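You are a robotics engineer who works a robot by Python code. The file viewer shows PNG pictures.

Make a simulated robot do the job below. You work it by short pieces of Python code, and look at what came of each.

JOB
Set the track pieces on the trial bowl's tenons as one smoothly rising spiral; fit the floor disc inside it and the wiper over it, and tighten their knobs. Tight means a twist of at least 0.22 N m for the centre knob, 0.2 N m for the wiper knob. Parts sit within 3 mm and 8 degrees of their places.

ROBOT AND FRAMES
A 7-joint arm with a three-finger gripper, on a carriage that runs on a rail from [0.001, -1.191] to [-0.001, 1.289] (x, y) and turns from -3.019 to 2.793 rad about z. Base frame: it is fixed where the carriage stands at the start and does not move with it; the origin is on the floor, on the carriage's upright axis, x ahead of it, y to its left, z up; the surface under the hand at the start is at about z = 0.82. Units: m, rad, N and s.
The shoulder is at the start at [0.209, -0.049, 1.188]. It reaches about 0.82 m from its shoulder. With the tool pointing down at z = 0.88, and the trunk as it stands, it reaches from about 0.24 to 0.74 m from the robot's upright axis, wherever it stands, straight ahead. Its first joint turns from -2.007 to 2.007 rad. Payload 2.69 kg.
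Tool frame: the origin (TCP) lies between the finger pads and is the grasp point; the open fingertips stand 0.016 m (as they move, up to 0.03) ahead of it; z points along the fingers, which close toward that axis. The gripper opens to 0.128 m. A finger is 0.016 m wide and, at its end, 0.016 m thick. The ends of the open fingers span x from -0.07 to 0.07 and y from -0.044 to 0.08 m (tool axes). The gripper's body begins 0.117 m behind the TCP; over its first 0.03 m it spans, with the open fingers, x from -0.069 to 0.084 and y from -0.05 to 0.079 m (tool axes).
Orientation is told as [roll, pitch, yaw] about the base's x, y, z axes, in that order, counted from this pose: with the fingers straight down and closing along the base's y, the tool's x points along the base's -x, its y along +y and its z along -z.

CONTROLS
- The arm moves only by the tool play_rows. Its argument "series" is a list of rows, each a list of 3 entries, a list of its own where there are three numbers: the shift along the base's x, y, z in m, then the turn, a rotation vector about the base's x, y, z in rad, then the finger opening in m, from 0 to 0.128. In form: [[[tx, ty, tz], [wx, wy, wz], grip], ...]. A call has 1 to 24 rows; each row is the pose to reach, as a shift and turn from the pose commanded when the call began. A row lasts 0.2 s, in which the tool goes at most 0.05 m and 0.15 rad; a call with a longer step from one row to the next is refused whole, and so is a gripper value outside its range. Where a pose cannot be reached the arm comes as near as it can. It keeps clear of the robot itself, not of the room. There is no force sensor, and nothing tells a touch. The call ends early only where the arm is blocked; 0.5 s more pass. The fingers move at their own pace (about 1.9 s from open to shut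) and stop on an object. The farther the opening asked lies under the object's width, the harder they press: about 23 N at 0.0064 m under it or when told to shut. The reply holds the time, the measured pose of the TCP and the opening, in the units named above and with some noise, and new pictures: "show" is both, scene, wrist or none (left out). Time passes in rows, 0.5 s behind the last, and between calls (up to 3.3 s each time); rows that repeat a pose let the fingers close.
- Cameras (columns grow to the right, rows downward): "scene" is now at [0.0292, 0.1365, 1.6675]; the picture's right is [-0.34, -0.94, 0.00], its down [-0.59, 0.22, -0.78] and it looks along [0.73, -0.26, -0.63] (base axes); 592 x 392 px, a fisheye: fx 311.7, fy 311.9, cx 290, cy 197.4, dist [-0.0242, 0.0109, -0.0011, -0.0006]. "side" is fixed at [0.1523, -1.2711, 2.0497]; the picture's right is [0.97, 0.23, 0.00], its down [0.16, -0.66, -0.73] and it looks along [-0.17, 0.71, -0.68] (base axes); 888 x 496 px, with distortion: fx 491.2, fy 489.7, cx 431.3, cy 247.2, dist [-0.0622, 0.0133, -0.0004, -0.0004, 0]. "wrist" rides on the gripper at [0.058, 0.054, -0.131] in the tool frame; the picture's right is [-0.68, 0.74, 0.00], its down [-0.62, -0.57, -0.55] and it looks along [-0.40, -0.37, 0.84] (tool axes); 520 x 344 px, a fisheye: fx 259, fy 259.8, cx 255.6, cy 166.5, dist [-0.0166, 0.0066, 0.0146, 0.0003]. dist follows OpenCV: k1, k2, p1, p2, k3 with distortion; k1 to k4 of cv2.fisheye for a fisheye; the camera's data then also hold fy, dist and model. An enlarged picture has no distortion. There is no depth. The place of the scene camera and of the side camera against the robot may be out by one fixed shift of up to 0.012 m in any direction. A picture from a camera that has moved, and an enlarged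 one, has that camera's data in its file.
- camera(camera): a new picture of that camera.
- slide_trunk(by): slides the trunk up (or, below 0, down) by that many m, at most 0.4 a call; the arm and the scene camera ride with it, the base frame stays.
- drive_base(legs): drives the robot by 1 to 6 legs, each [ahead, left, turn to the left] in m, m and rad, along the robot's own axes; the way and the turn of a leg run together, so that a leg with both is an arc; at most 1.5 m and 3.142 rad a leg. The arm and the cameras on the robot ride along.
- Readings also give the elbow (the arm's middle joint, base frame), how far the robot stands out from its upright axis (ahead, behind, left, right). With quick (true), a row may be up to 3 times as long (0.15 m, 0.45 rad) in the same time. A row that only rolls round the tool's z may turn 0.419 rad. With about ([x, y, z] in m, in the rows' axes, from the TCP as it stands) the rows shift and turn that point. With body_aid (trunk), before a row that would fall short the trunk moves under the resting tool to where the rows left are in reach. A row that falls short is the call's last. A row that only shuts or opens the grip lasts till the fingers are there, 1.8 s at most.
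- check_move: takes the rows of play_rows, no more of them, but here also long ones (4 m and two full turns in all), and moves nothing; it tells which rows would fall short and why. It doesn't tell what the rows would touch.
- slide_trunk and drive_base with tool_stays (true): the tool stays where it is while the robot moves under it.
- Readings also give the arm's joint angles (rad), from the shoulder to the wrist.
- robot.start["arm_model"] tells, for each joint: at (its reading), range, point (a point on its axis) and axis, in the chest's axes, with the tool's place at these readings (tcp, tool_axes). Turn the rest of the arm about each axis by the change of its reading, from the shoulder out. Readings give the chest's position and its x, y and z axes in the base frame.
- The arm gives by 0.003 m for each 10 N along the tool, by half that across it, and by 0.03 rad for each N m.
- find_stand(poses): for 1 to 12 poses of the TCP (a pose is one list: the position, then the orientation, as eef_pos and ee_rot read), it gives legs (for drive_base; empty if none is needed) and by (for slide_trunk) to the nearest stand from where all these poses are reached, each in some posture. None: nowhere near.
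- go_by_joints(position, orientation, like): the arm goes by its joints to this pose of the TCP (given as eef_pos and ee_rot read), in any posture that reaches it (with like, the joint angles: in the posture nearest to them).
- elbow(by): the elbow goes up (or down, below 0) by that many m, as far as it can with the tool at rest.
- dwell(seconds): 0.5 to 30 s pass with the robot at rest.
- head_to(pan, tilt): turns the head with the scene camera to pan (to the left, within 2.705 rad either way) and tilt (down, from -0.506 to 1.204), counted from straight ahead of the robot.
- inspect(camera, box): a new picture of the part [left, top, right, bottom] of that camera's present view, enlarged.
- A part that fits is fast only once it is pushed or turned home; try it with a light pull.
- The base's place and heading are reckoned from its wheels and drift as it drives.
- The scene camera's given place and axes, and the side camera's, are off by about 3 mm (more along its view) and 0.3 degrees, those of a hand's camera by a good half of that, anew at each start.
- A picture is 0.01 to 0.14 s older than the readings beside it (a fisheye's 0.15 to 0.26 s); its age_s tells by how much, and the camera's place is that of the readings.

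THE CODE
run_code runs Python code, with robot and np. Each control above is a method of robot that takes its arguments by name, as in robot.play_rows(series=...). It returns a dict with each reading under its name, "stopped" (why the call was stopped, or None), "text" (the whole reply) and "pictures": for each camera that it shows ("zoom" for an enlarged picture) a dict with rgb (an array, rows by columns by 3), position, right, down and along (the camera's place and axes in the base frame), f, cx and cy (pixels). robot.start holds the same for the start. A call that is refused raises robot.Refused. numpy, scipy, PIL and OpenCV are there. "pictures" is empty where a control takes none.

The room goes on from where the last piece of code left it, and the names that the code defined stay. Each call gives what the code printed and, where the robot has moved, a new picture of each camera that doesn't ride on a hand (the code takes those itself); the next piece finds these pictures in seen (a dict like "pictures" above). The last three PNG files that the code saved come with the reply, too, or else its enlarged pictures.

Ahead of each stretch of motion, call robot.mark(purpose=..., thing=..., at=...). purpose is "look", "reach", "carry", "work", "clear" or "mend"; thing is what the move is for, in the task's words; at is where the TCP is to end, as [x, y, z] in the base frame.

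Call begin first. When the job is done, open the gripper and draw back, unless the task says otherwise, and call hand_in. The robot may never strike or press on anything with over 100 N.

Request:
begin()

```text
The code runs in /workdir/runs/start0.
time_s: 0.0
eef_pos: [0.456, -0.1381, 1.1544]
ee_rot: [0.0, 0.0, 0.002]
opening: 0.1283
joint angles: [0.316, 0.031, -0.002, 1.983, -0.387, 1.37, -0.735]
elbow: [0.2408, -0.0611, 1.4916]
trunk travel left (down, up): [-0.825, 0.165]
robot x, y, heading: [0.003, -0.0019, -0.001]
stands out: [0.536, 0.219, 1.499, 1.401]
chest position: [0.0004, 0.0004, 1.2085]
chest axes: [[1.0, 0.0, 0.0], [0.0, 1.0, 0.0], [0.0, 0.0, 1.0]]
head pan, tilt: [-0.347, 0.684]
at 0 s; pictures: scene, side
```

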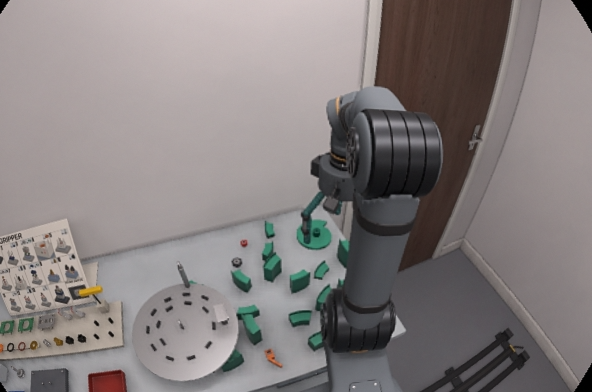

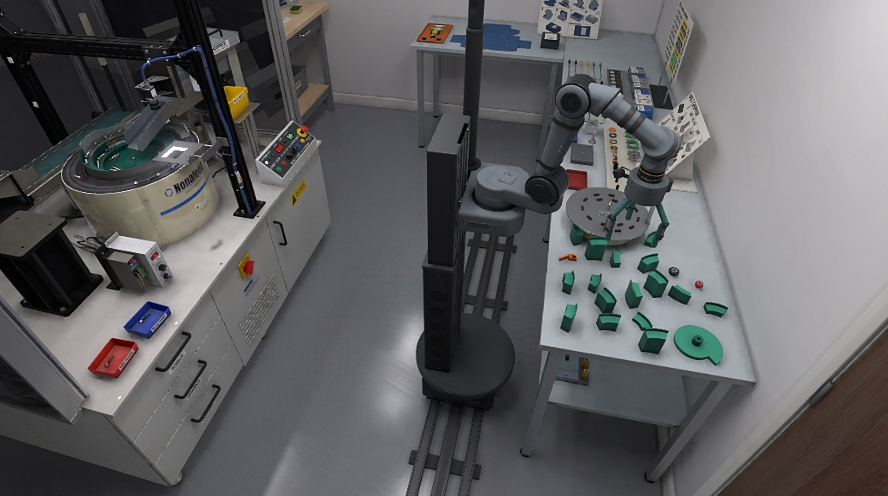

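```python
print(robot.start.keys())
print(robot.start['arm_model'])
print(robot.start['text'])
for k,v in robot.start['pictures'].items():
    print(k,{a:b for a,b in v.items() if a!='rgb'})
r=robot.inspect(camera='side',box=[540,170,760,390])
print(r['text'])
print({a:b for a,b in r['pictures']['zoom'].items() if a!='rgb'}, r['pictures']['zoom']['rgb'].shape)
r2=robot.inspect(camera='scene',box=[120,250,260,392])
r3=robot.inspect(camera='scene',box=[210,200,370,380])
```

```text
dict_keys(['stopped', 'text', 'time_s', 'eef_pos', 'ee_rot', 'opening', 'joint angles', 'elbow', 'trunk travel left (down, up)', 'robot x, y, heading', 'stands out', 'chest position', 'chest axes', 'head pan, tilt', 'pictures', 'arm_model'])
{'at': [0.31521, 0.03159, -0.0014, 1.98339, -0.38781, 1.37008, -0.73461], 'range': [[-1.95477, 1.95477], [-2.35619, 2.35619], [-0.31416, 2.70526], [0.03491, 2.56563], [-2.86234, 2.86234], [-2.86234, 2.86234], [-3.00197, 3.00197]], 'point': [[0.06, 0.0, -0.1], [0.2093, -0.0487, -0.02], [0.2093, -0.0487, 0.0], [0.2419, -0.0605, 0.2873], [0.3194, -0.0885, 0.2896], [0.456, -0.1378, 0.2263], [0.456, -0.1378, 0.1563]], 'axis': [[0.0, 0.0, -1.0], [0.0, 0.0, -1.0], [0.3399, 0.9405, 0.0], [0.3399, 0.9405, 0.0], [0.8621, -0.3115, -0.3997], [0.5805, 0.6426, -0.5001], [0.0, 0.0, -1.0]], 'slides': [False, False, False, False, False, False, False], 'tcp': [0.4561, -0.1378, -0.0537], 'tool_axes': [[-1.0, 0.0, 0.0], [0.0, 1.0, 0.0], [0.0, 0.0, -1.0]]}
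time_s: 0.0
eef_pos: [0.456, -0.1381, 1.1544]
ee_rot: [0.0, 0.0, 0.002]
opening: 0.1283
joint angles: [0.316, 0.031, -0.002, 1.983, -0.387, 1.37, -0.735]
elbow: [0.2408, -0.0611, 1.4916]
trunk travel left (down, up): [-0.825, 0.165]
robot x, y, heading: [0.003, -0.0019, -0.001]
stands out: [0.536, 0.219, 1.499, 1.401]
chest position: [0.0004, 0.0004, 1.2085]
chest axes: [[1.0, 0.0, 0.0], [0.0, 1.0, 0.0], [0.0, 0.0, 1.0]]
head pan, tilt: [-0.347, 0.684]
scene {'position': array([0.0292, 0.1365, 1.6675]), 'right': array([-0.3408, -0.9401,  0.    ]), 'down': array([-0.5938,  0.2152, -0.7753]), 'along': array([ 0.7289, -0.2642, -0.6316]), 'f': 311.7, 'cx': 290.0, 'cy': 197.4, 'fy': 311.9, 'dist': array([-0.0242,  0.0109, -0.0011, -0.0006]), 'model': 'fisheye', 'age_s': 0.257}
wrist {'position': array([ 0.3989, -0.083 ,  1.285 ]), 'right': array([6.764e-01, 7.366e-01, 4.000e-04]), 'down': array([ 0.6158, -0.5659,  0.5482]), 'along': array([ 0.404 , -0.3705, -0.8364]), 'f': 259.0, 'cx': 255.6, 'cy': 166.5, 'fy': 259.8, 'dist': array([-0.0166,  0.0066,  0.0146,  0.0003]), 'model': 'fisheye', 'age_s': 0.182}
side {'position': array([ 0.1523, -1.2711,  2.0497]), 'right': array([0.973 , 0.2309, 0.    ]), 'down': array([ 0.1567, -0.6604, -0.7344]), 'along': array([-0.1696,  0.7145, -0.6787]), 'f': 491.2, 'cx': 431.3, 'cy': 247.2, 'fy': 489.7, 'dist': array([-0.0622,  0.0133, -0.0004, -0.0004,  0.    ]), 'model': 'radial', 'age_s': 0.032}
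2.19 times; it has an f, cx and cy of its own
{'position': array([ 0.1523, -1.2711,  2.0497]), 'right': array([0.973 , 0.2309, 0.    ]), 'down': array([ 0.1567, -0.6604, -0.7344]), 'along': array([-0.1696,  0.7145, -0.6787]), 'f': 1074.8, 'cx': -47.1, 'cy': 174.1, 'age_s': 0.032} (498, 888, 3)
at 0 s; pictures: 002_zoom.png, 003_zoom.png, 004_zoom.png
```

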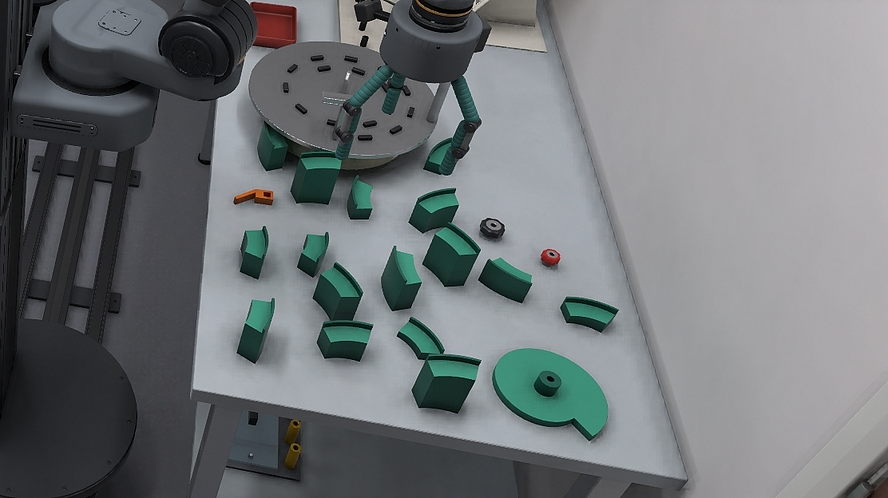

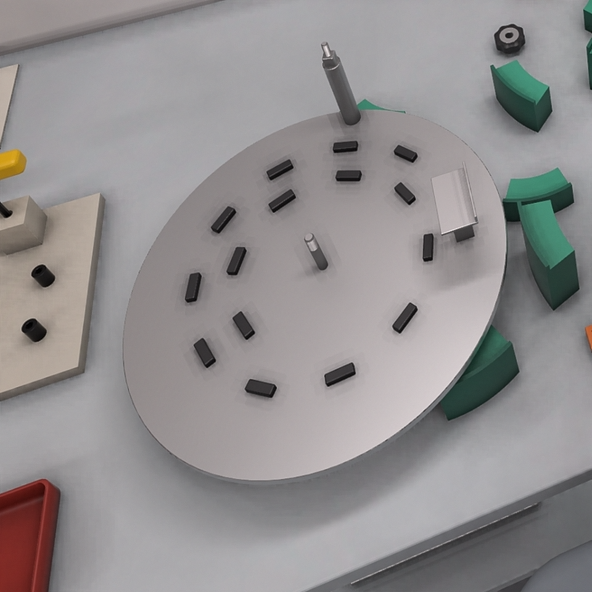

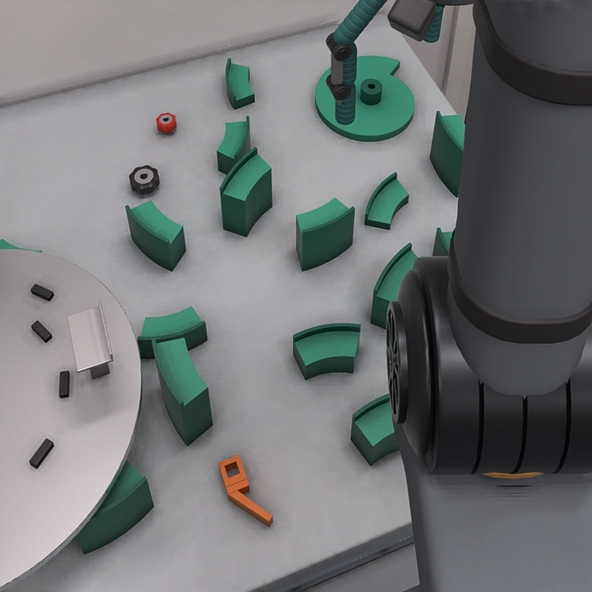

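```python
import cv2, pickle, os
from PIL import Image
PICS={}
def zoom(name,cam,box):
    r=robot.inspect(camera=cam,box=box)
    p=r['pictures']['zoom']; PICS[name]=p
    return p
def save(name,p=None,scale=1):
    p=p or PICS[name]
    im=Image.fromarray(p['rgb'])
    if scale!=1: im=im.resize((int(im.width*scale),int(im.height*scale)),Image.LANCZOS)
    im.save(name+'.png')
print(os.getcwd())
p=zoom('sd_a','side',[555,180,703,263]); print(p['rgb'].shape,p['f'])
p=zoom('sd_b','side',[550,235,698,318]); print(p['rgb'].shape,p['f'])
p=zoom('sd_c','side',[590,290,738,373]); print(p['rgb'].shape,p['f'])
for n in ['sd_a','sd_b','sd_c']: save(n)
```

```text
/workdir/runs/start0
(498, 888, 3) 2849.0
(498, 888, 3) 2852.2
(498, 888, 3) 2802.6
at 0 s; pictures: sd_a.png, sd_b.png, sd_c.png
```

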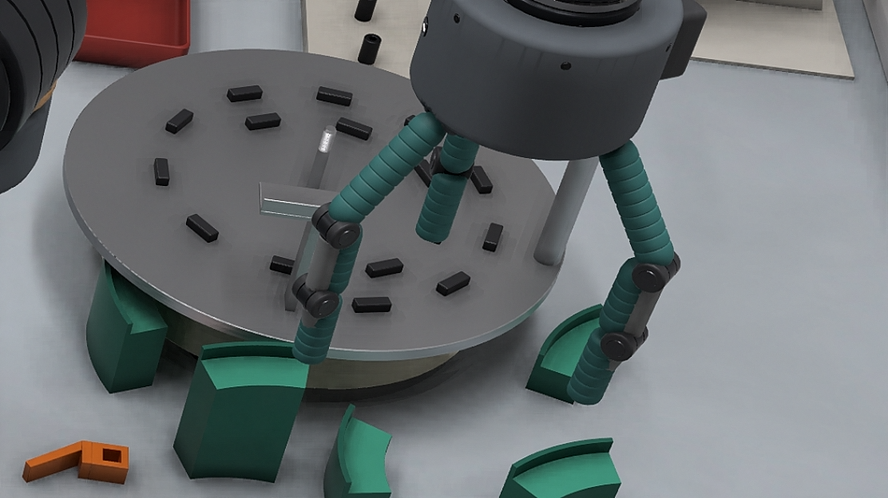

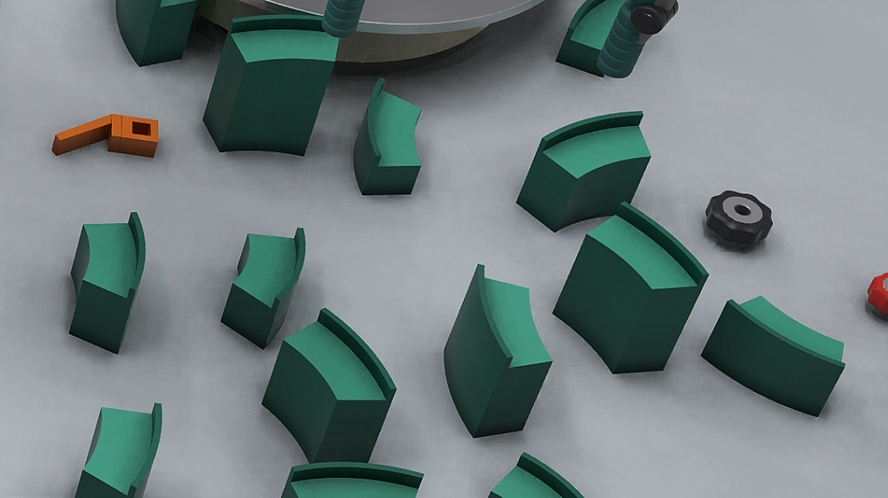

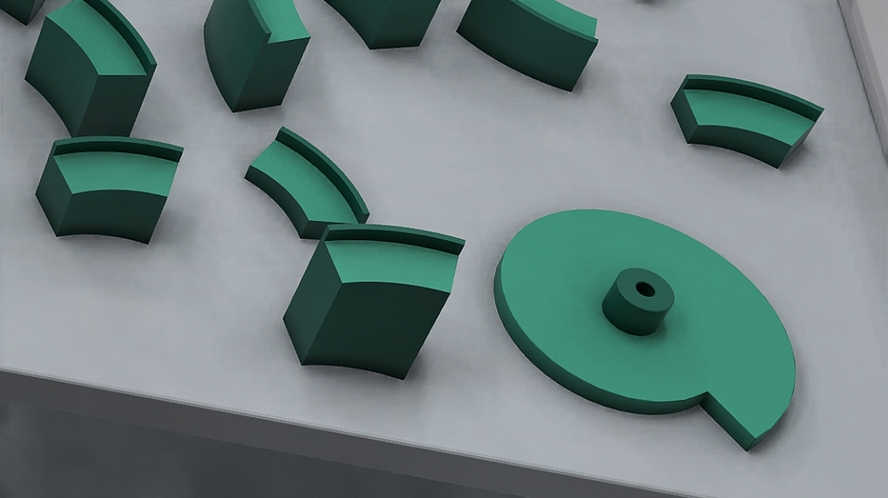

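```python
p=zoom('sc_bowl','scene',[130,275,240,385]); print(p['rgb'].shape,p['f'])
p=zoom('sc_bowl2','scene',[175,275,240,340]); print(p['rgb'].shape,p['f'])
r=robot.camera(camera='wrist'); PICS['w0']=r['pictures']['wrist']
save('sc_bowl',scale=1.5); save('sc_bowl2',scale=1.5); save('w0',scale=2)
```

```text
(592, 592, 3) 1125.8
(592, 592, 3) 2208.4
at 0 s; pictures: sc_bowl.png, sc_bowl2.png, w0.png
```

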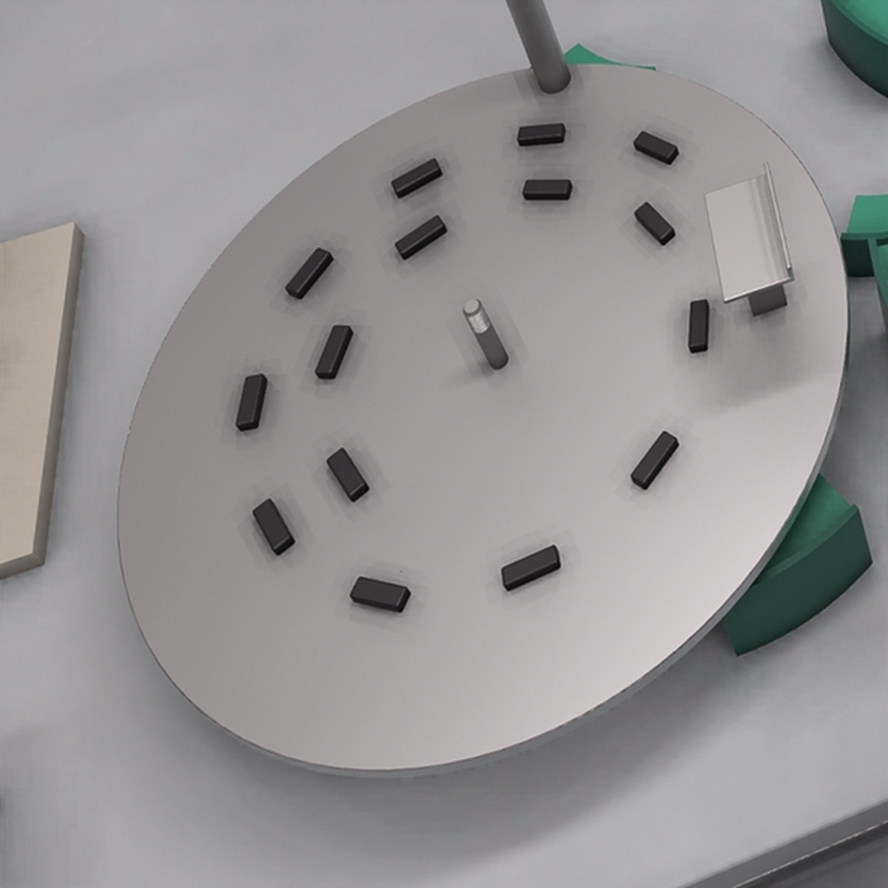

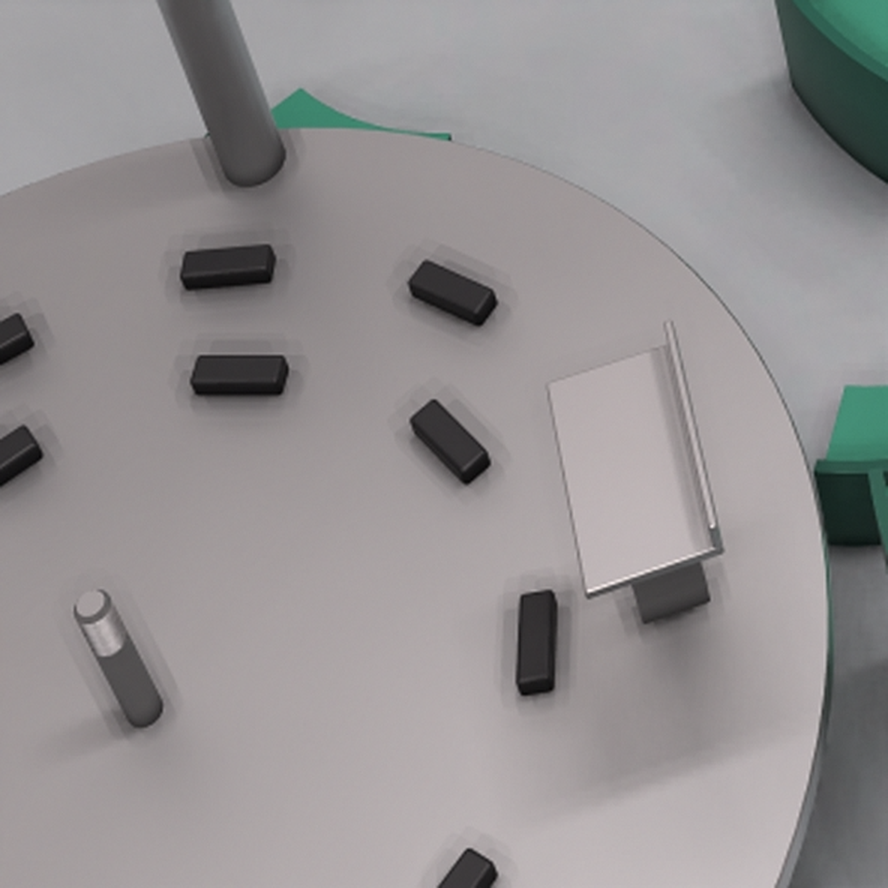

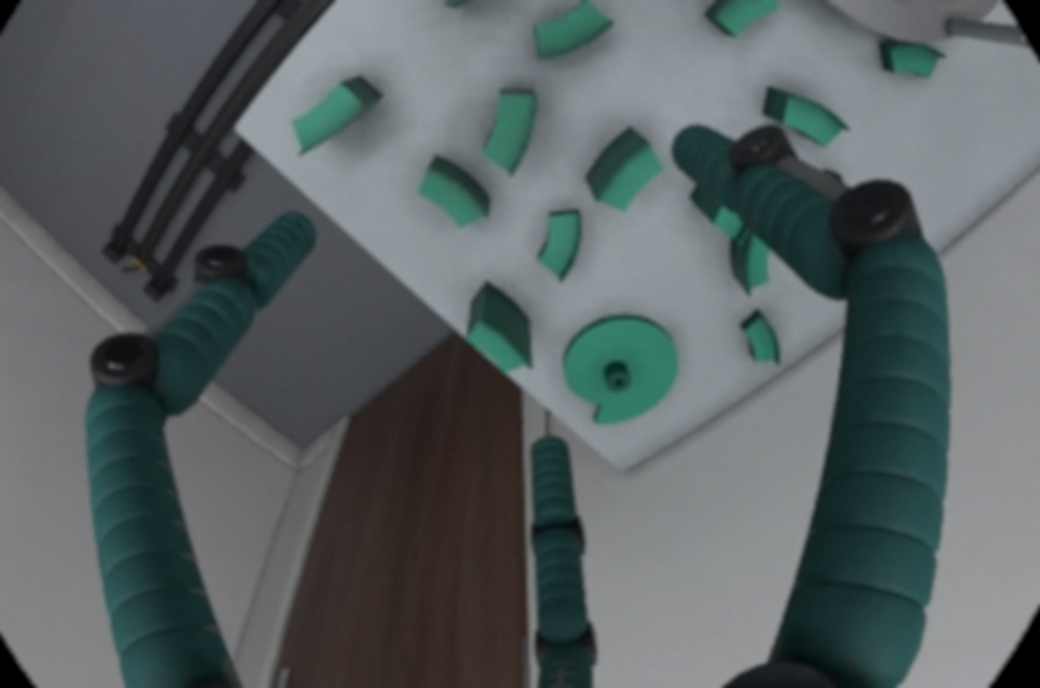

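```python
src='''
import numpy as np, cv2, pickle
from PIL import Image
from scipy.spatial.transform import Rotation as Rot
from scipy.optimize import least_squares
def axes(p):
    R=np.array([p['right'],p['down'],p['along']],float)
    u,s,vt=np.linalg.svd(R); return u@vt
def proj(p,X):
    X=np.asarray(X,float); c=(X-p['position'])@axes(p).T
    x=c[...,0]/c[...,2]; y=c[...,1]/c[...,2]
    m=p.get('model'); fy=p.get('fy',p['f'])
    if m=='fisheye':
        r=np.hypot(c[...,0],c[...,1]); t=np.arctan2(r,c[...,2]); k=p['dist']
        td=t*(1+k[0]*t**2+k[1]*t**4+k[2]*t**6+k[3]*t**8)
        x=c[...,0]/np.maximum(r,1e-9)*td; y=c[...,1]/np.maximum(r,1e-9)*td
    elif m=='radial':
        k=p['dist']; r2=x*x+y*y; g=1+k[0]*r2+k[1]*r2**2+k[4]*r2**3
        x,y=x*g+2*k[2]*x*y+k[3]*(r2+2*x*x), y*g+k[2]*(r2+2*y*y)+2*k[3]*x*y
    return np.stack([p['f']*x+p['cx'],fy*y+p['cy']],-1)
def ray(p,uv):
    uv=np.asarray(uv,float); fy=p.get('fy',p['f'])
    x=(uv[...,0]-p['cx'])/p['f']; y=(uv[...,1]-p['cy'])/fy
    m=p.get('model')
    if m=='fisheye':
        td=np.hypot(x,y); t=td.copy(); k=p['dist']
        for i in range(20): t=td/(1+k[0]*t**2+k[1]*t**4+k[2]*t**6+k[3]*t**8)
        s=np.sin(t)/np.maximum(td,1e-9); d=np.stack([x*s,y*s,np.cos(t)],-1)
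    else:
        if m=='radial':
            k=p['dist']; x0,y0=x.copy(),y.copy()
            for i in range(20):
                r2=x*x+y*y; g=1+k[0]*r2+k[1]*r2**2
                x=(x0-2*k[2]*x*y-k[3]*(r2+2*x*x))/g; y=(y0-k[2]*(r2+2*y*y)-2*k[3]*x*y)/g
        d=np.stack([x,y,np.ones_like(x)],-1)
    d=d@axes(p); return d/np.linalg.norm(d,axis=-1,keepdims=True)
def onz(p,uv,z):
    d=ray(p,uv); t=(z-p['position'][2])/d[...,2]
    return p['position']+d*t[...,None]
def tri(obs):
    A=np.zeros((3,3)); b=np.zeros(3)
    for p,uv in obs:
        d=ray(p,uv); M=np.eye(3)-np.outer(d,d); A+=M; b+=M@p['position']
    X=np.linalg.solve(A,b)
    e=[np.linalg.norm(np.cross(X-p['position'],ray(p,uv))) for p,uv in obs]
    return X,np.array(e)
'''
open('geo.py','w').write(src); exec(src)
np.set_printoptions(precision=4,suppress=True,linewidth=160)
S0=robot.start['pictures']
print({a:b for a,b in PICS['sc_bowl2'].items() if a!='rgb'})
p=zoom('w_a','wrist',[130,0,390,172]);print({a:b for a,b in p.items() if a!='rgb'},p['rgb'].shape)
p=zoom('w_b','wrist',[220,90,400,230]);print({a:b for a,b in p.items() if a!='rgb'},p['rgb'].shape)
p=zoom('w_c','wrist',[330,0,520,126]);print({a:b for a,b in p.items() if a!='rgb'},p['rgb'].shape)
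for n in ['w_a','w_b','w_c']: save(n,scale=2)
```

```text
{'position': array([0.0292, 0.1365, 1.6675]), 'right': array([-0.3408, -0.9401,  0.    ]), 'down': array([-0.5938,  0.2152, -0.7753]), 'along': array([ 0.7289, -0.2642, -0.6316]), 'f': 2208.4, 'cx': 945.0, 'cy': -565.6, 'age_s': 0.257}
{'position': array([ 0.3989, -0.083 ,  1.285 ]), 'right': array([0.6764, 0.7366, 0.0004]), 'down': array([ 0.6158, -0.5659,  0.5482]), 'along': array([ 0.404 , -0.3705, -0.8364]), 'f': 395.5, 'cx': 248.9, 'cy': 422.4, 'age_s': 0.182} (520, 520, 3)
{'position': array([ 0.3989, -0.083 ,  1.285 ]), 'right': array([0.6764, 0.7366, 0.0004]), 'down': array([ 0.6158, -0.5659,  0.5482]), 'along': array([ 0.404 , -0.3705, -0.8364]), 'f': 656.4, 'cx': 93.5, 'cy': 280.0, 'age_s': 0.182} (520, 520, 3)
{'position': array([ 0.3989, -0.083 ,  1.285 ]), 'right': array([0.6764, 0.7366, 0.0004]), 'down': array([ 0.6158, -0.5659,  0.5482]), 'along': array([ 0.404 , -0.3705, -0.8364]), 'f': 262.2, 'cx': -42.7, 'cy': 562.3, 'age_s': 0.182} (520, 520, 3)
at 0 s; pictures: w_a.png, w_b.png, w_c.png
```

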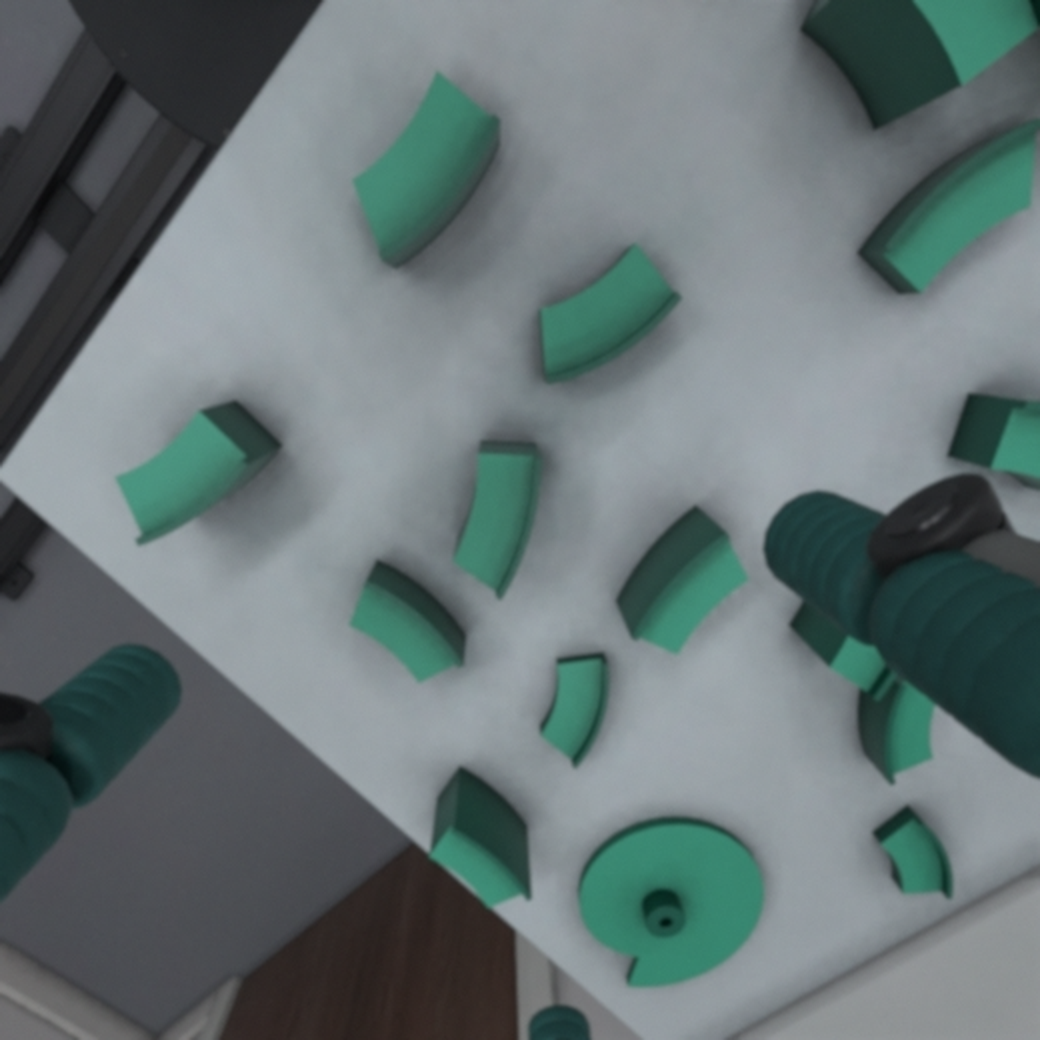

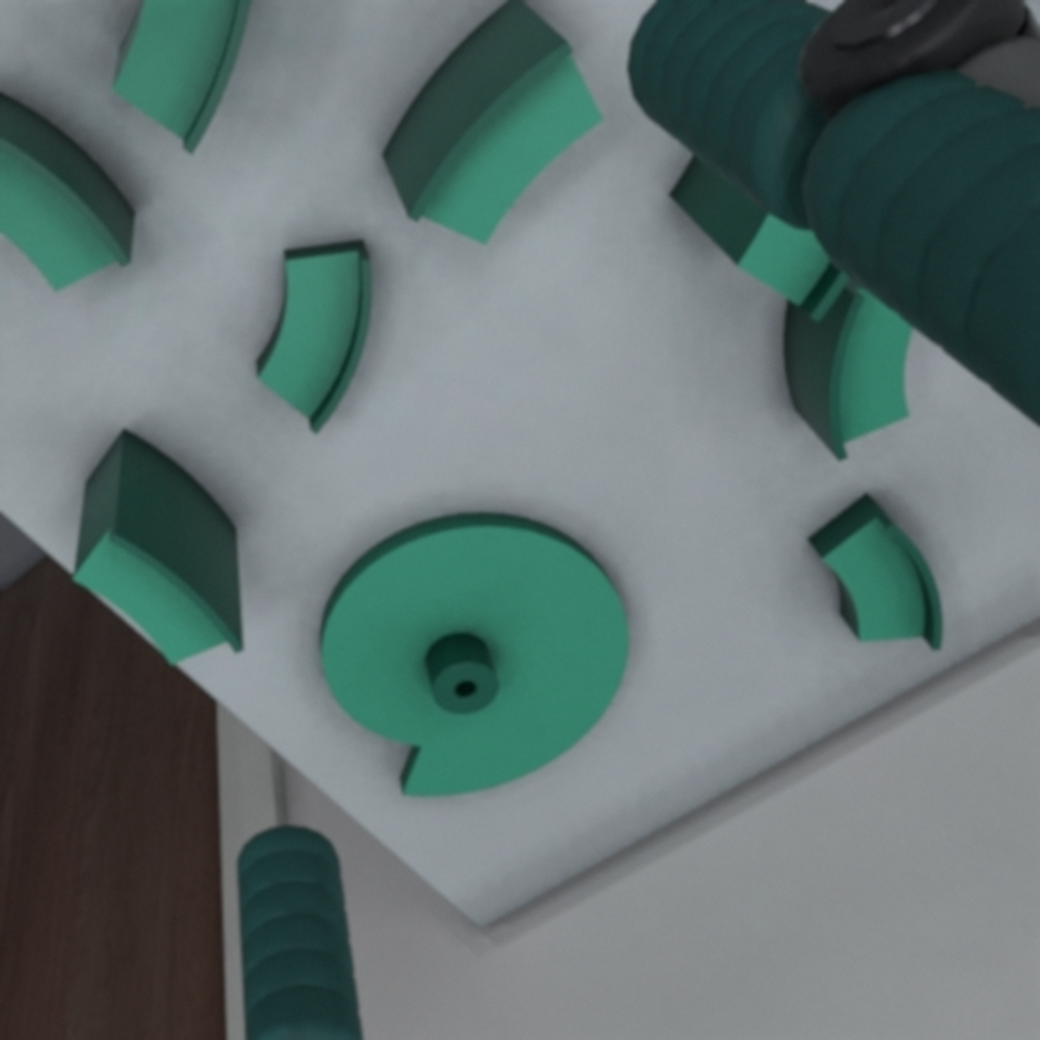

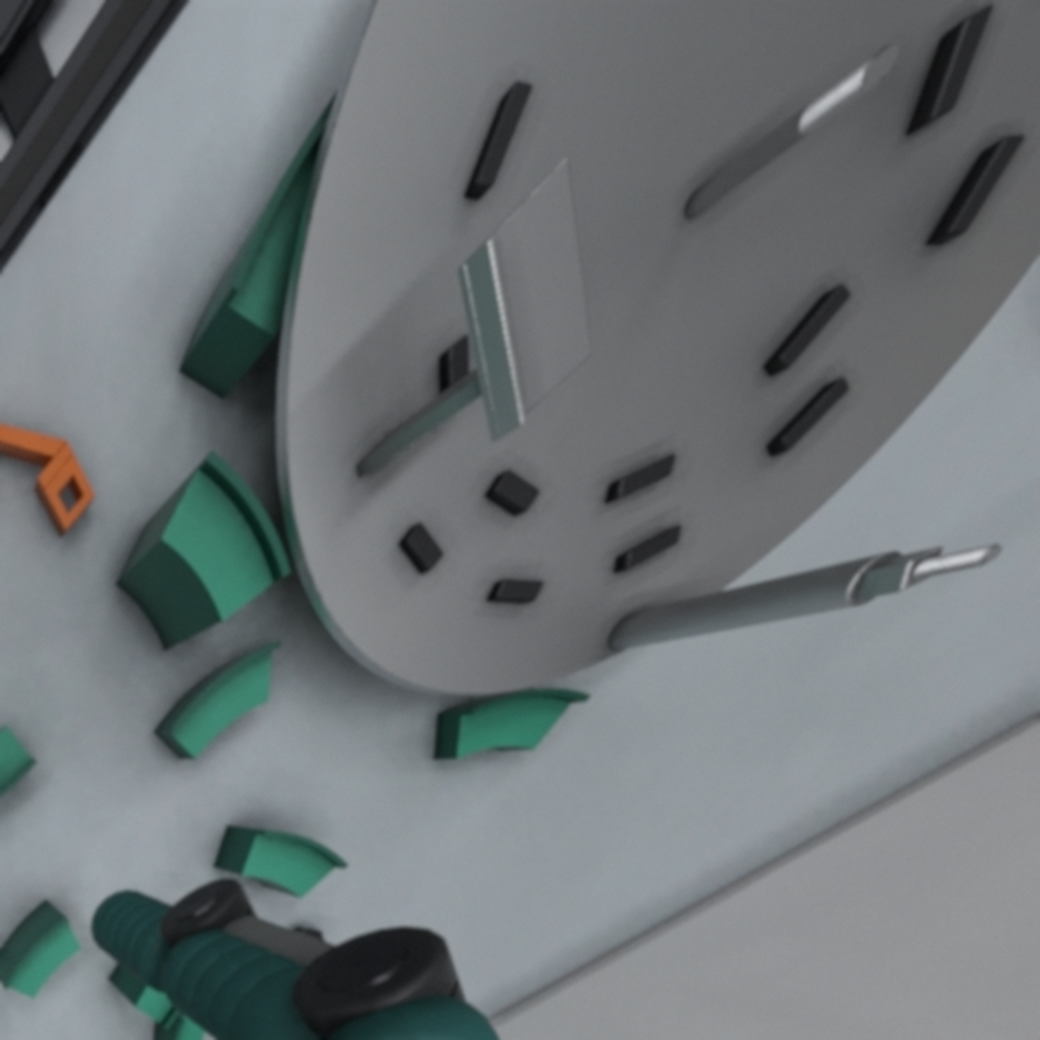

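```python
from scipy import ndimage as ndi
def blobs(p,thr=70,amin=60,amax=5000):
    g=p['rgb'].astype(float); m=(g.max(-1)<thr)&((g[...,1]-g[...,0])<10)
    m=ndi.binary_fill_holes(ndi.binary_closing(m,iterations=1))
    l,n=ndi.label(m); out=[]
    for i in range(1,n+1):
        yy,xx=np.nonzero(l==i)
        if amin<len(xx)<amax: out.append((xx.mean(),yy.mean(),len(xx)))
    return np.array(out)
b1=blobs(PICS['sc_bowl'],85); print(b1)
b2=blobs(PICS['sd_a'],62); print(b2)
b3=blobs(PICS['w_c'],62); print(b3)
```

```text
[[ 360.4666   35.2034  988.    ]
 [ 564.4696   41.4522  115.    ]
 [ 360.6159   89.5691  427.    ]
 [ 436.9898   98.468   391.    ]
 [ 277.4659  118.6484  455.    ]
 [ 364.5682  126.4659  440.    ]
 [ 436.0643  149.0206  389.    ]
 [ 280.2769  158.0434  484.    ]
 [ 205.8346  182.1846  520.    ]
 [ 571.1727  184.5468  139.    ]
 [ 511.1954  199.8098  389.    ]
 [ 588.2982  223.4561  114.    ]
 [ 465.6032  217.2358  441.    ]
 [ 564.8796  236.5463  108.    ]
 [ 222.3796  234.5204  540.    ]
 [ 328.3343  232.3018  338.    ]
 [ 167.3783  268.2329  571.    ]
 [ 436.0214  306.7107  560.    ]
 [ 231.2973  316.3552  518.    ]
 [ 550.6341  311.6707   82.    ]
 [ 181.9771  351.2099  567.    ]
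 [ 353.4451  378.4726  656.    ]
 [ 252.9834  396.2659  662.    ]
 [ 477.7065  426.4061  293.    ]
 [ 551.1773  573.6482 1410.    ]]
[[ 364.5988   10.3533  334.    ]
 [ 578.1851   12.461  2258.    ]
 [ 682.486    45.8363 1393.    ]
 [ 425.2192   25.9863   73.    ]
 [ 369.0326   49.0468  491.    ]
 [ 106.4046   61.6971  482.    ]
 [ 244.4187   93.6875  480.    ]
 [ 334.0903   96.347   487.    ]
 [ 178.8446  121.2331  399.    ]
 [ 262.5031  121.3737  479.    ]
 [ 353.2326  128.5626  503.    ]
 [ 452.9451  172.7255 1111.    ]
 [ 161.152   171.6853  375.    ]
 [ 334.5513  234.729  1188.    ]
 [ 201.8268  228.0492  508.    ]
 [ 492.3316  237.2888  374.    ]
 [ 636.9869  311.0697 2510.    ]
 [ 542.2169  260.9157   83.    ]
 [ 281.7937  265.7937  378.    ]
 [ 383.809   267.9007  534.    ]
 [ 123.0179  277.8879  223.    ]
 [ 316.063   298.1755 1396.    ]
 [ 452.6822  283.6194  494.    ]
 [ 289.1121  304.4914  116.    ]
 [ 371.1892  304.6094  576.    ]
 [ 185.8927  347.8472 3011.    ]
 [ 110.7202  454.9048  168.    ]
 [  66.5507  464.9493  276.    ]
 [ 326.1343  471.194    67.    ]
 [ 100.4211  479.2105  114.    ]]
[[  11.8328   32.6482 1316.    ]
 [  40.5983   53.8287 3281.    ]
 [ 472.8694   35.5349 1133.    ]
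 [ 247.9741   70.3065  695.    ]
 [ 486.0268   95.0376  932.    ]
 [ 402.1552  165.0523  612.    ]
 [ 130.559   211.3863 1152.    ]
 [ 226.1646  183.1988  322.    ]
 [ 402.6012  208.3366  514.    ]
 [ 318.9756  239.3933  328.    ]
 [ 255.0623  246.3659  369.    ]
 [ 209.6311  273.9256  309.    ]
 [ 322.7208  274.3052  308.    ]
 [ 148.0067  299.3704  297.    ]
 [ 256.5938  295.4258  256.    ]
 [ 309.7162  313.3243   74.    ]
 [ 102.9768  455.4053  861.    ]
 [ 184.9222  488.2754 2839.    ]]
at 0 s; pictures: none, as the robot has not moved
```

```python
T_sc=np.array([[231.2973,316.3552],[222.3796,234.5204],[280.2769,158.0434],[364.5682,126.4659],[436.0643,149.0206],[465.6032,217.2358],[436.0214,306.7107],[353.4451,378.4726],[252.9834,396.2659],[181.9771,351.2099],[167.3783,268.2329],[205.8346,182.1846],[277.4659,118.6484],[360.6159,89.5691],[436.9898,98.468]])
T_sd={0:[262.5031,121.3737],1:[353.2326,128.5626],4:[383.809,267.9007],6:[201.8268,228.0492],7:[161.152,171.6853],8:[178.8446,121.2331],9:[244.4187,93.6875],10:[334.0903,96.347],14:[371.1892,304.6094],13:[452.6822,283.6194],12:[492.3316,237.2888]}
T_w={6:[247.9741,70.3065],1:[472.8694,35.5349]}
for z in [0.88,0.9]:
  print(z,np.round(proj(PICS['sd_a'],onz(PICS['sc_bowl'],T_sc,z))).tolist())
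  print(z,np.round(proj(PICS['w_c'],onz(PICS['sc_bowl'],T_sc,z))).tolist())
```

```text
0.88 [[286.0, 147.0], [380.0, 155.0], [456.0, 201.0], [471.0, 261.0], [414.0, 300.0], [316.0, 299.0], [225.0, 259.0], [183.0, 200.0], [200.0, 147.0], [267.0, 118.0], [359.0, 121.0], [450.0, 154.0], [512.0, 208.0], [526.0, 268.0], [486.0, 317.0]]
0.88 [[441.0, -14.0], [446.0, 84.0], [384.0, 200.0], [307.0, 268.0], [246.0, 275.0], [217.0, 225.0], [235.0, 120.0], [308.0, -13.0], [419.0, -110.0], [503.0, -100.0], [513.0, 7.0], [461.0, 137.0], [386.0, 239.0], [311.0, 300.0], [249.0, 320.0]]
0.9 [[277.0, 126.0], [369.0, 133.0], [444.0, 179.0], [458.0, 236.0], [402.0, 275.0], [305.0, 274.0], [217.0, 235.0], [175.0, 177.0], [192.0, 126.0], [258.0, 98.0], [348.0, 100.0], [437.0, 132.0], [498.0, 185.0], [512.0, 244.0], [472.0, 291.0]]
0.9 [[475.0, -64.0], [477.0, 47.0], [407.0, 175.0], [324.0, 248.0], [259.0, 256.0], [230.0, 201.0], [250.0, 86.0], [332.0, -63.0], [455.0, -174.0], [546.0, -162.0], [552.0, -41.0], [491.0, 104.0], [408.0, 217.0], [328.0, 283.0], [261.0, 304.0]]
at 0 s; pictures: none, as the robot has not moved
```

```python
T_sd={0:[262.5031,121.3737],1:[353.2326,128.5626],4:[383.809,267.9007],6:[201.8268,228.0492],7:[161.152,171.6853],8:[178.8446,121.2331],9:[244.4187,93.6875],10:[334.0903,96.347],15:[371.1892,304.6094],14:[452.6822,283.6194],13:[492.3316,237.2888]}
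T_w={6:[247.9741,70.3065],1:[472.8694,35.5349],11:[486.0268,95.0376],2:[402.1552,165.0523],12:[402.6012,208.3366],3:[318.9756,239.3933],4:[255.0623,246.3659],13:[322.7208,274.3052],14:[256.5938,295.4258],15:[209.6311,273.9256]}
TX=[]
for i in range(16):
    o=[];nm=''
    if i<15:o.append((PICS['sc_bowl'],T_sc[i]));nm+='c'
    if i in T_sd:o.append((PICS['sd_a'],T_sd[i]));nm+='d'
    if i in T_w:o.append((PICS['w_c'],T_w[i]));nm+='w'
    if len(o)>1:
        X,e=tri(o); print(i,nm,X,e*1000)
P_all=zoom('sd_all','side',[540,170,760,390])
uv=np.array([(272,160),(316,192),(360,210),(438,165),(433,222),(451,270),(505,290),(589,320),(254,268),(313,266),(338,308),(400,296),(256,346),(345,350),(421,343),(440,398)],float)
P0=onz(P_all,uv,0.82); print(P0)
```

```text
0 cd [0.4396 0.351  0.9067] [3.3981 3.3981]
1 cdw [0.4979 0.3564 0.9047] [4.8244 2.8164 3.1697]
2 cw [0.5447 0.3187 0.9032] [4.1374 4.1374]
3 cw [0.5491 0.2594 0.9037] [4.2975 4.2975]
4 cdw [0.5101 0.211  0.9066] [5.4277 2.4138 3.5262]
6 cdw [0.3999 0.2255 0.9066] [4.5501 2.5257 2.3317]
7 cd [0.3749 0.28   0.9066] [3.3861 3.3861]
8 cd [0.3858 0.3385 0.9063] [3.3086 3.3086]
9 cd [0.4283 0.3802 0.9062] [3.2721 3.2721]
10 cd [0.4867 0.391  0.9065] [3.3864 3.3864]
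11 cw [0.5443 0.3692 0.9023] [3.916 3.916]
12 cw [0.5785 0.3201 0.9024] [4.2865 4.2865]
13 cdw [0.5785 0.2585 0.9059] [5.67   2.6074 3.9032]
14 cdw [0.5509 0.2051 0.9066] [5.6486 2.4067 3.8161]
15 dw [0.4972 0.1669 0.9107] [0.0143 0.0143]
[[ 0.3677  0.184   0.82  ]
 [ 0.4401  0.1198  0.82  ]
 [ 0.5093  0.0927  0.82  ]
 [ 0.6428  0.2362  0.82  ]
 [ 0.6224  0.0913  0.82  ]
 [ 0.6402 -0.0111  0.82  ]
 [ 0.7155 -0.0349  0.82  ]
 [ 0.8277 -0.0681  0.82  ]
 [ 0.3454 -0.0768  0.82  ]
 [ 0.4339 -0.0515  0.82  ]
 [ 0.4693 -0.1296  0.82  ]
 [ 0.5605 -0.0839  0.82  ]
 [ 0.3529 -0.2301  0.82  ]
 [ 0.4771 -0.208   0.82  ]
 [ 0.584  -0.1696  0.82  ]
 [ 0.6018 -0.2633  0.82  ]]
at 0 s; pictures: 014_zoom.png
```

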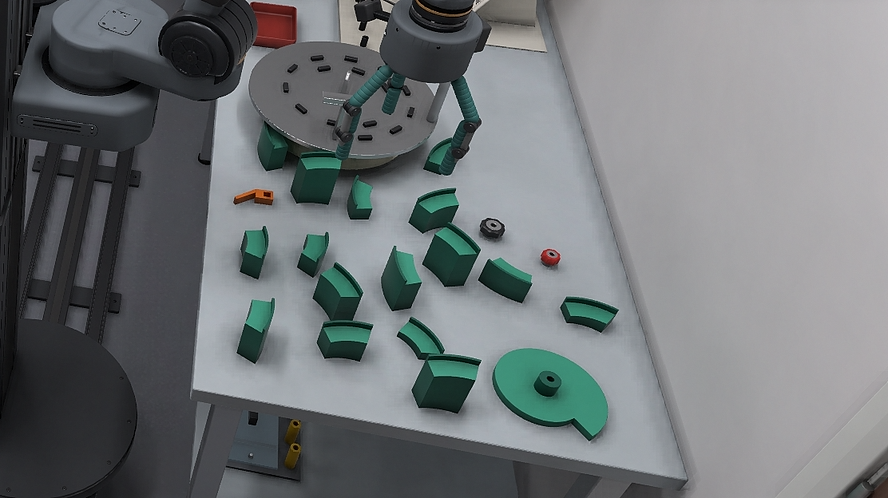

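```python
def cur(cam):
    return robot.camera(camera=cam)['pictures'][cam]
SIZE={'scene':(592,392),'side':(888,496),'wrist':(520,344)}
def look(name,cam,X,rad,full=None,minw=None):
    full=full or cur(cam)
    X=np.asarray(X,float)
    pts=X+rad*np.array([[1,0,0],[-1,0,0],[0,1,0],[0,-1,0],[0,0,1],[0,0,-1],[.7,.7,0],[-.7,.7,0],[.7,-.7,0],[-.7,-.7,0]])
    uv=proj(full,pts); lo=uv.min(0); hi=uv.max(0); W,H=SIZE[cam]
    lo=np.maximum(lo,0); hi=np.minimum(hi,[W,H])
    if (hi-lo).min()<6: return None
    p=zoom(name,cam,[int(lo[0]),int(lo[1]),int(np.ceil(hi[0])),int(np.ceil(hi[1]))]); p['cam']=cam
    return p
F0={c:cur(c) for c in SIZE}
for i,X in enumerate(P0):
    for c in SIZE:
        try: p=look(f'p{i}_{c}',c,X+[0,0,0.03],0.065,F0[c])
        except robot.Refused as e: print(i,c,e)
def montage(names,fn,cols=4,h=300,imgs=None):
    ims=[]
    for k,n in enumerate(names):
        if imgs is not None: a=imgs[k]
        elif n in PICS: a=PICS[n]['rgb']
        else: a=np.zeros((h,h,3),np.uint8)
        s=h/a.shape[0]; a=cv2.resize(a,None,fx=s,fy=s,interpolation=cv2.INTER_AREA if s<1 else cv2.INTER_CUBIC)
        w=a.shape[1]
        if w>h: a=a[:,(w-h)//2:(w-h)//2+h]
        b=np.zeros((h,h,3),np.uint8); b[:a.shape[0],:a.shape[1]]=a[:h,:h]
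        cv2.putText(b,n,(4,16),0,0.55,(255,255,0),2); ims.append(b)
    while len(ims)%cols: ims.append(np.zeros((h,h,3),np.uint8))
    M=np.vstack([np.hstack(ims[i:i+cols]) for i in range(0,len(ims),cols)])
    Image.fromarray(M).save(fn)
for c in SIZE: montage([f'p{i}_{c}' for i in range(16)],f'm_{c}.png')
print([ (PICS[f'p5_{c}']['rgb'].shape,PICS[f'p5_{c}']['f']) for c in SIZE])
```

```text
[((592, 592, 3), 2208.4), ((498, 888, 3), 7173.7), ((520, 520, 3), 1579.6)]
at 0 s; pictures: m_scene.png, m_side.png, m_wrist.png
```

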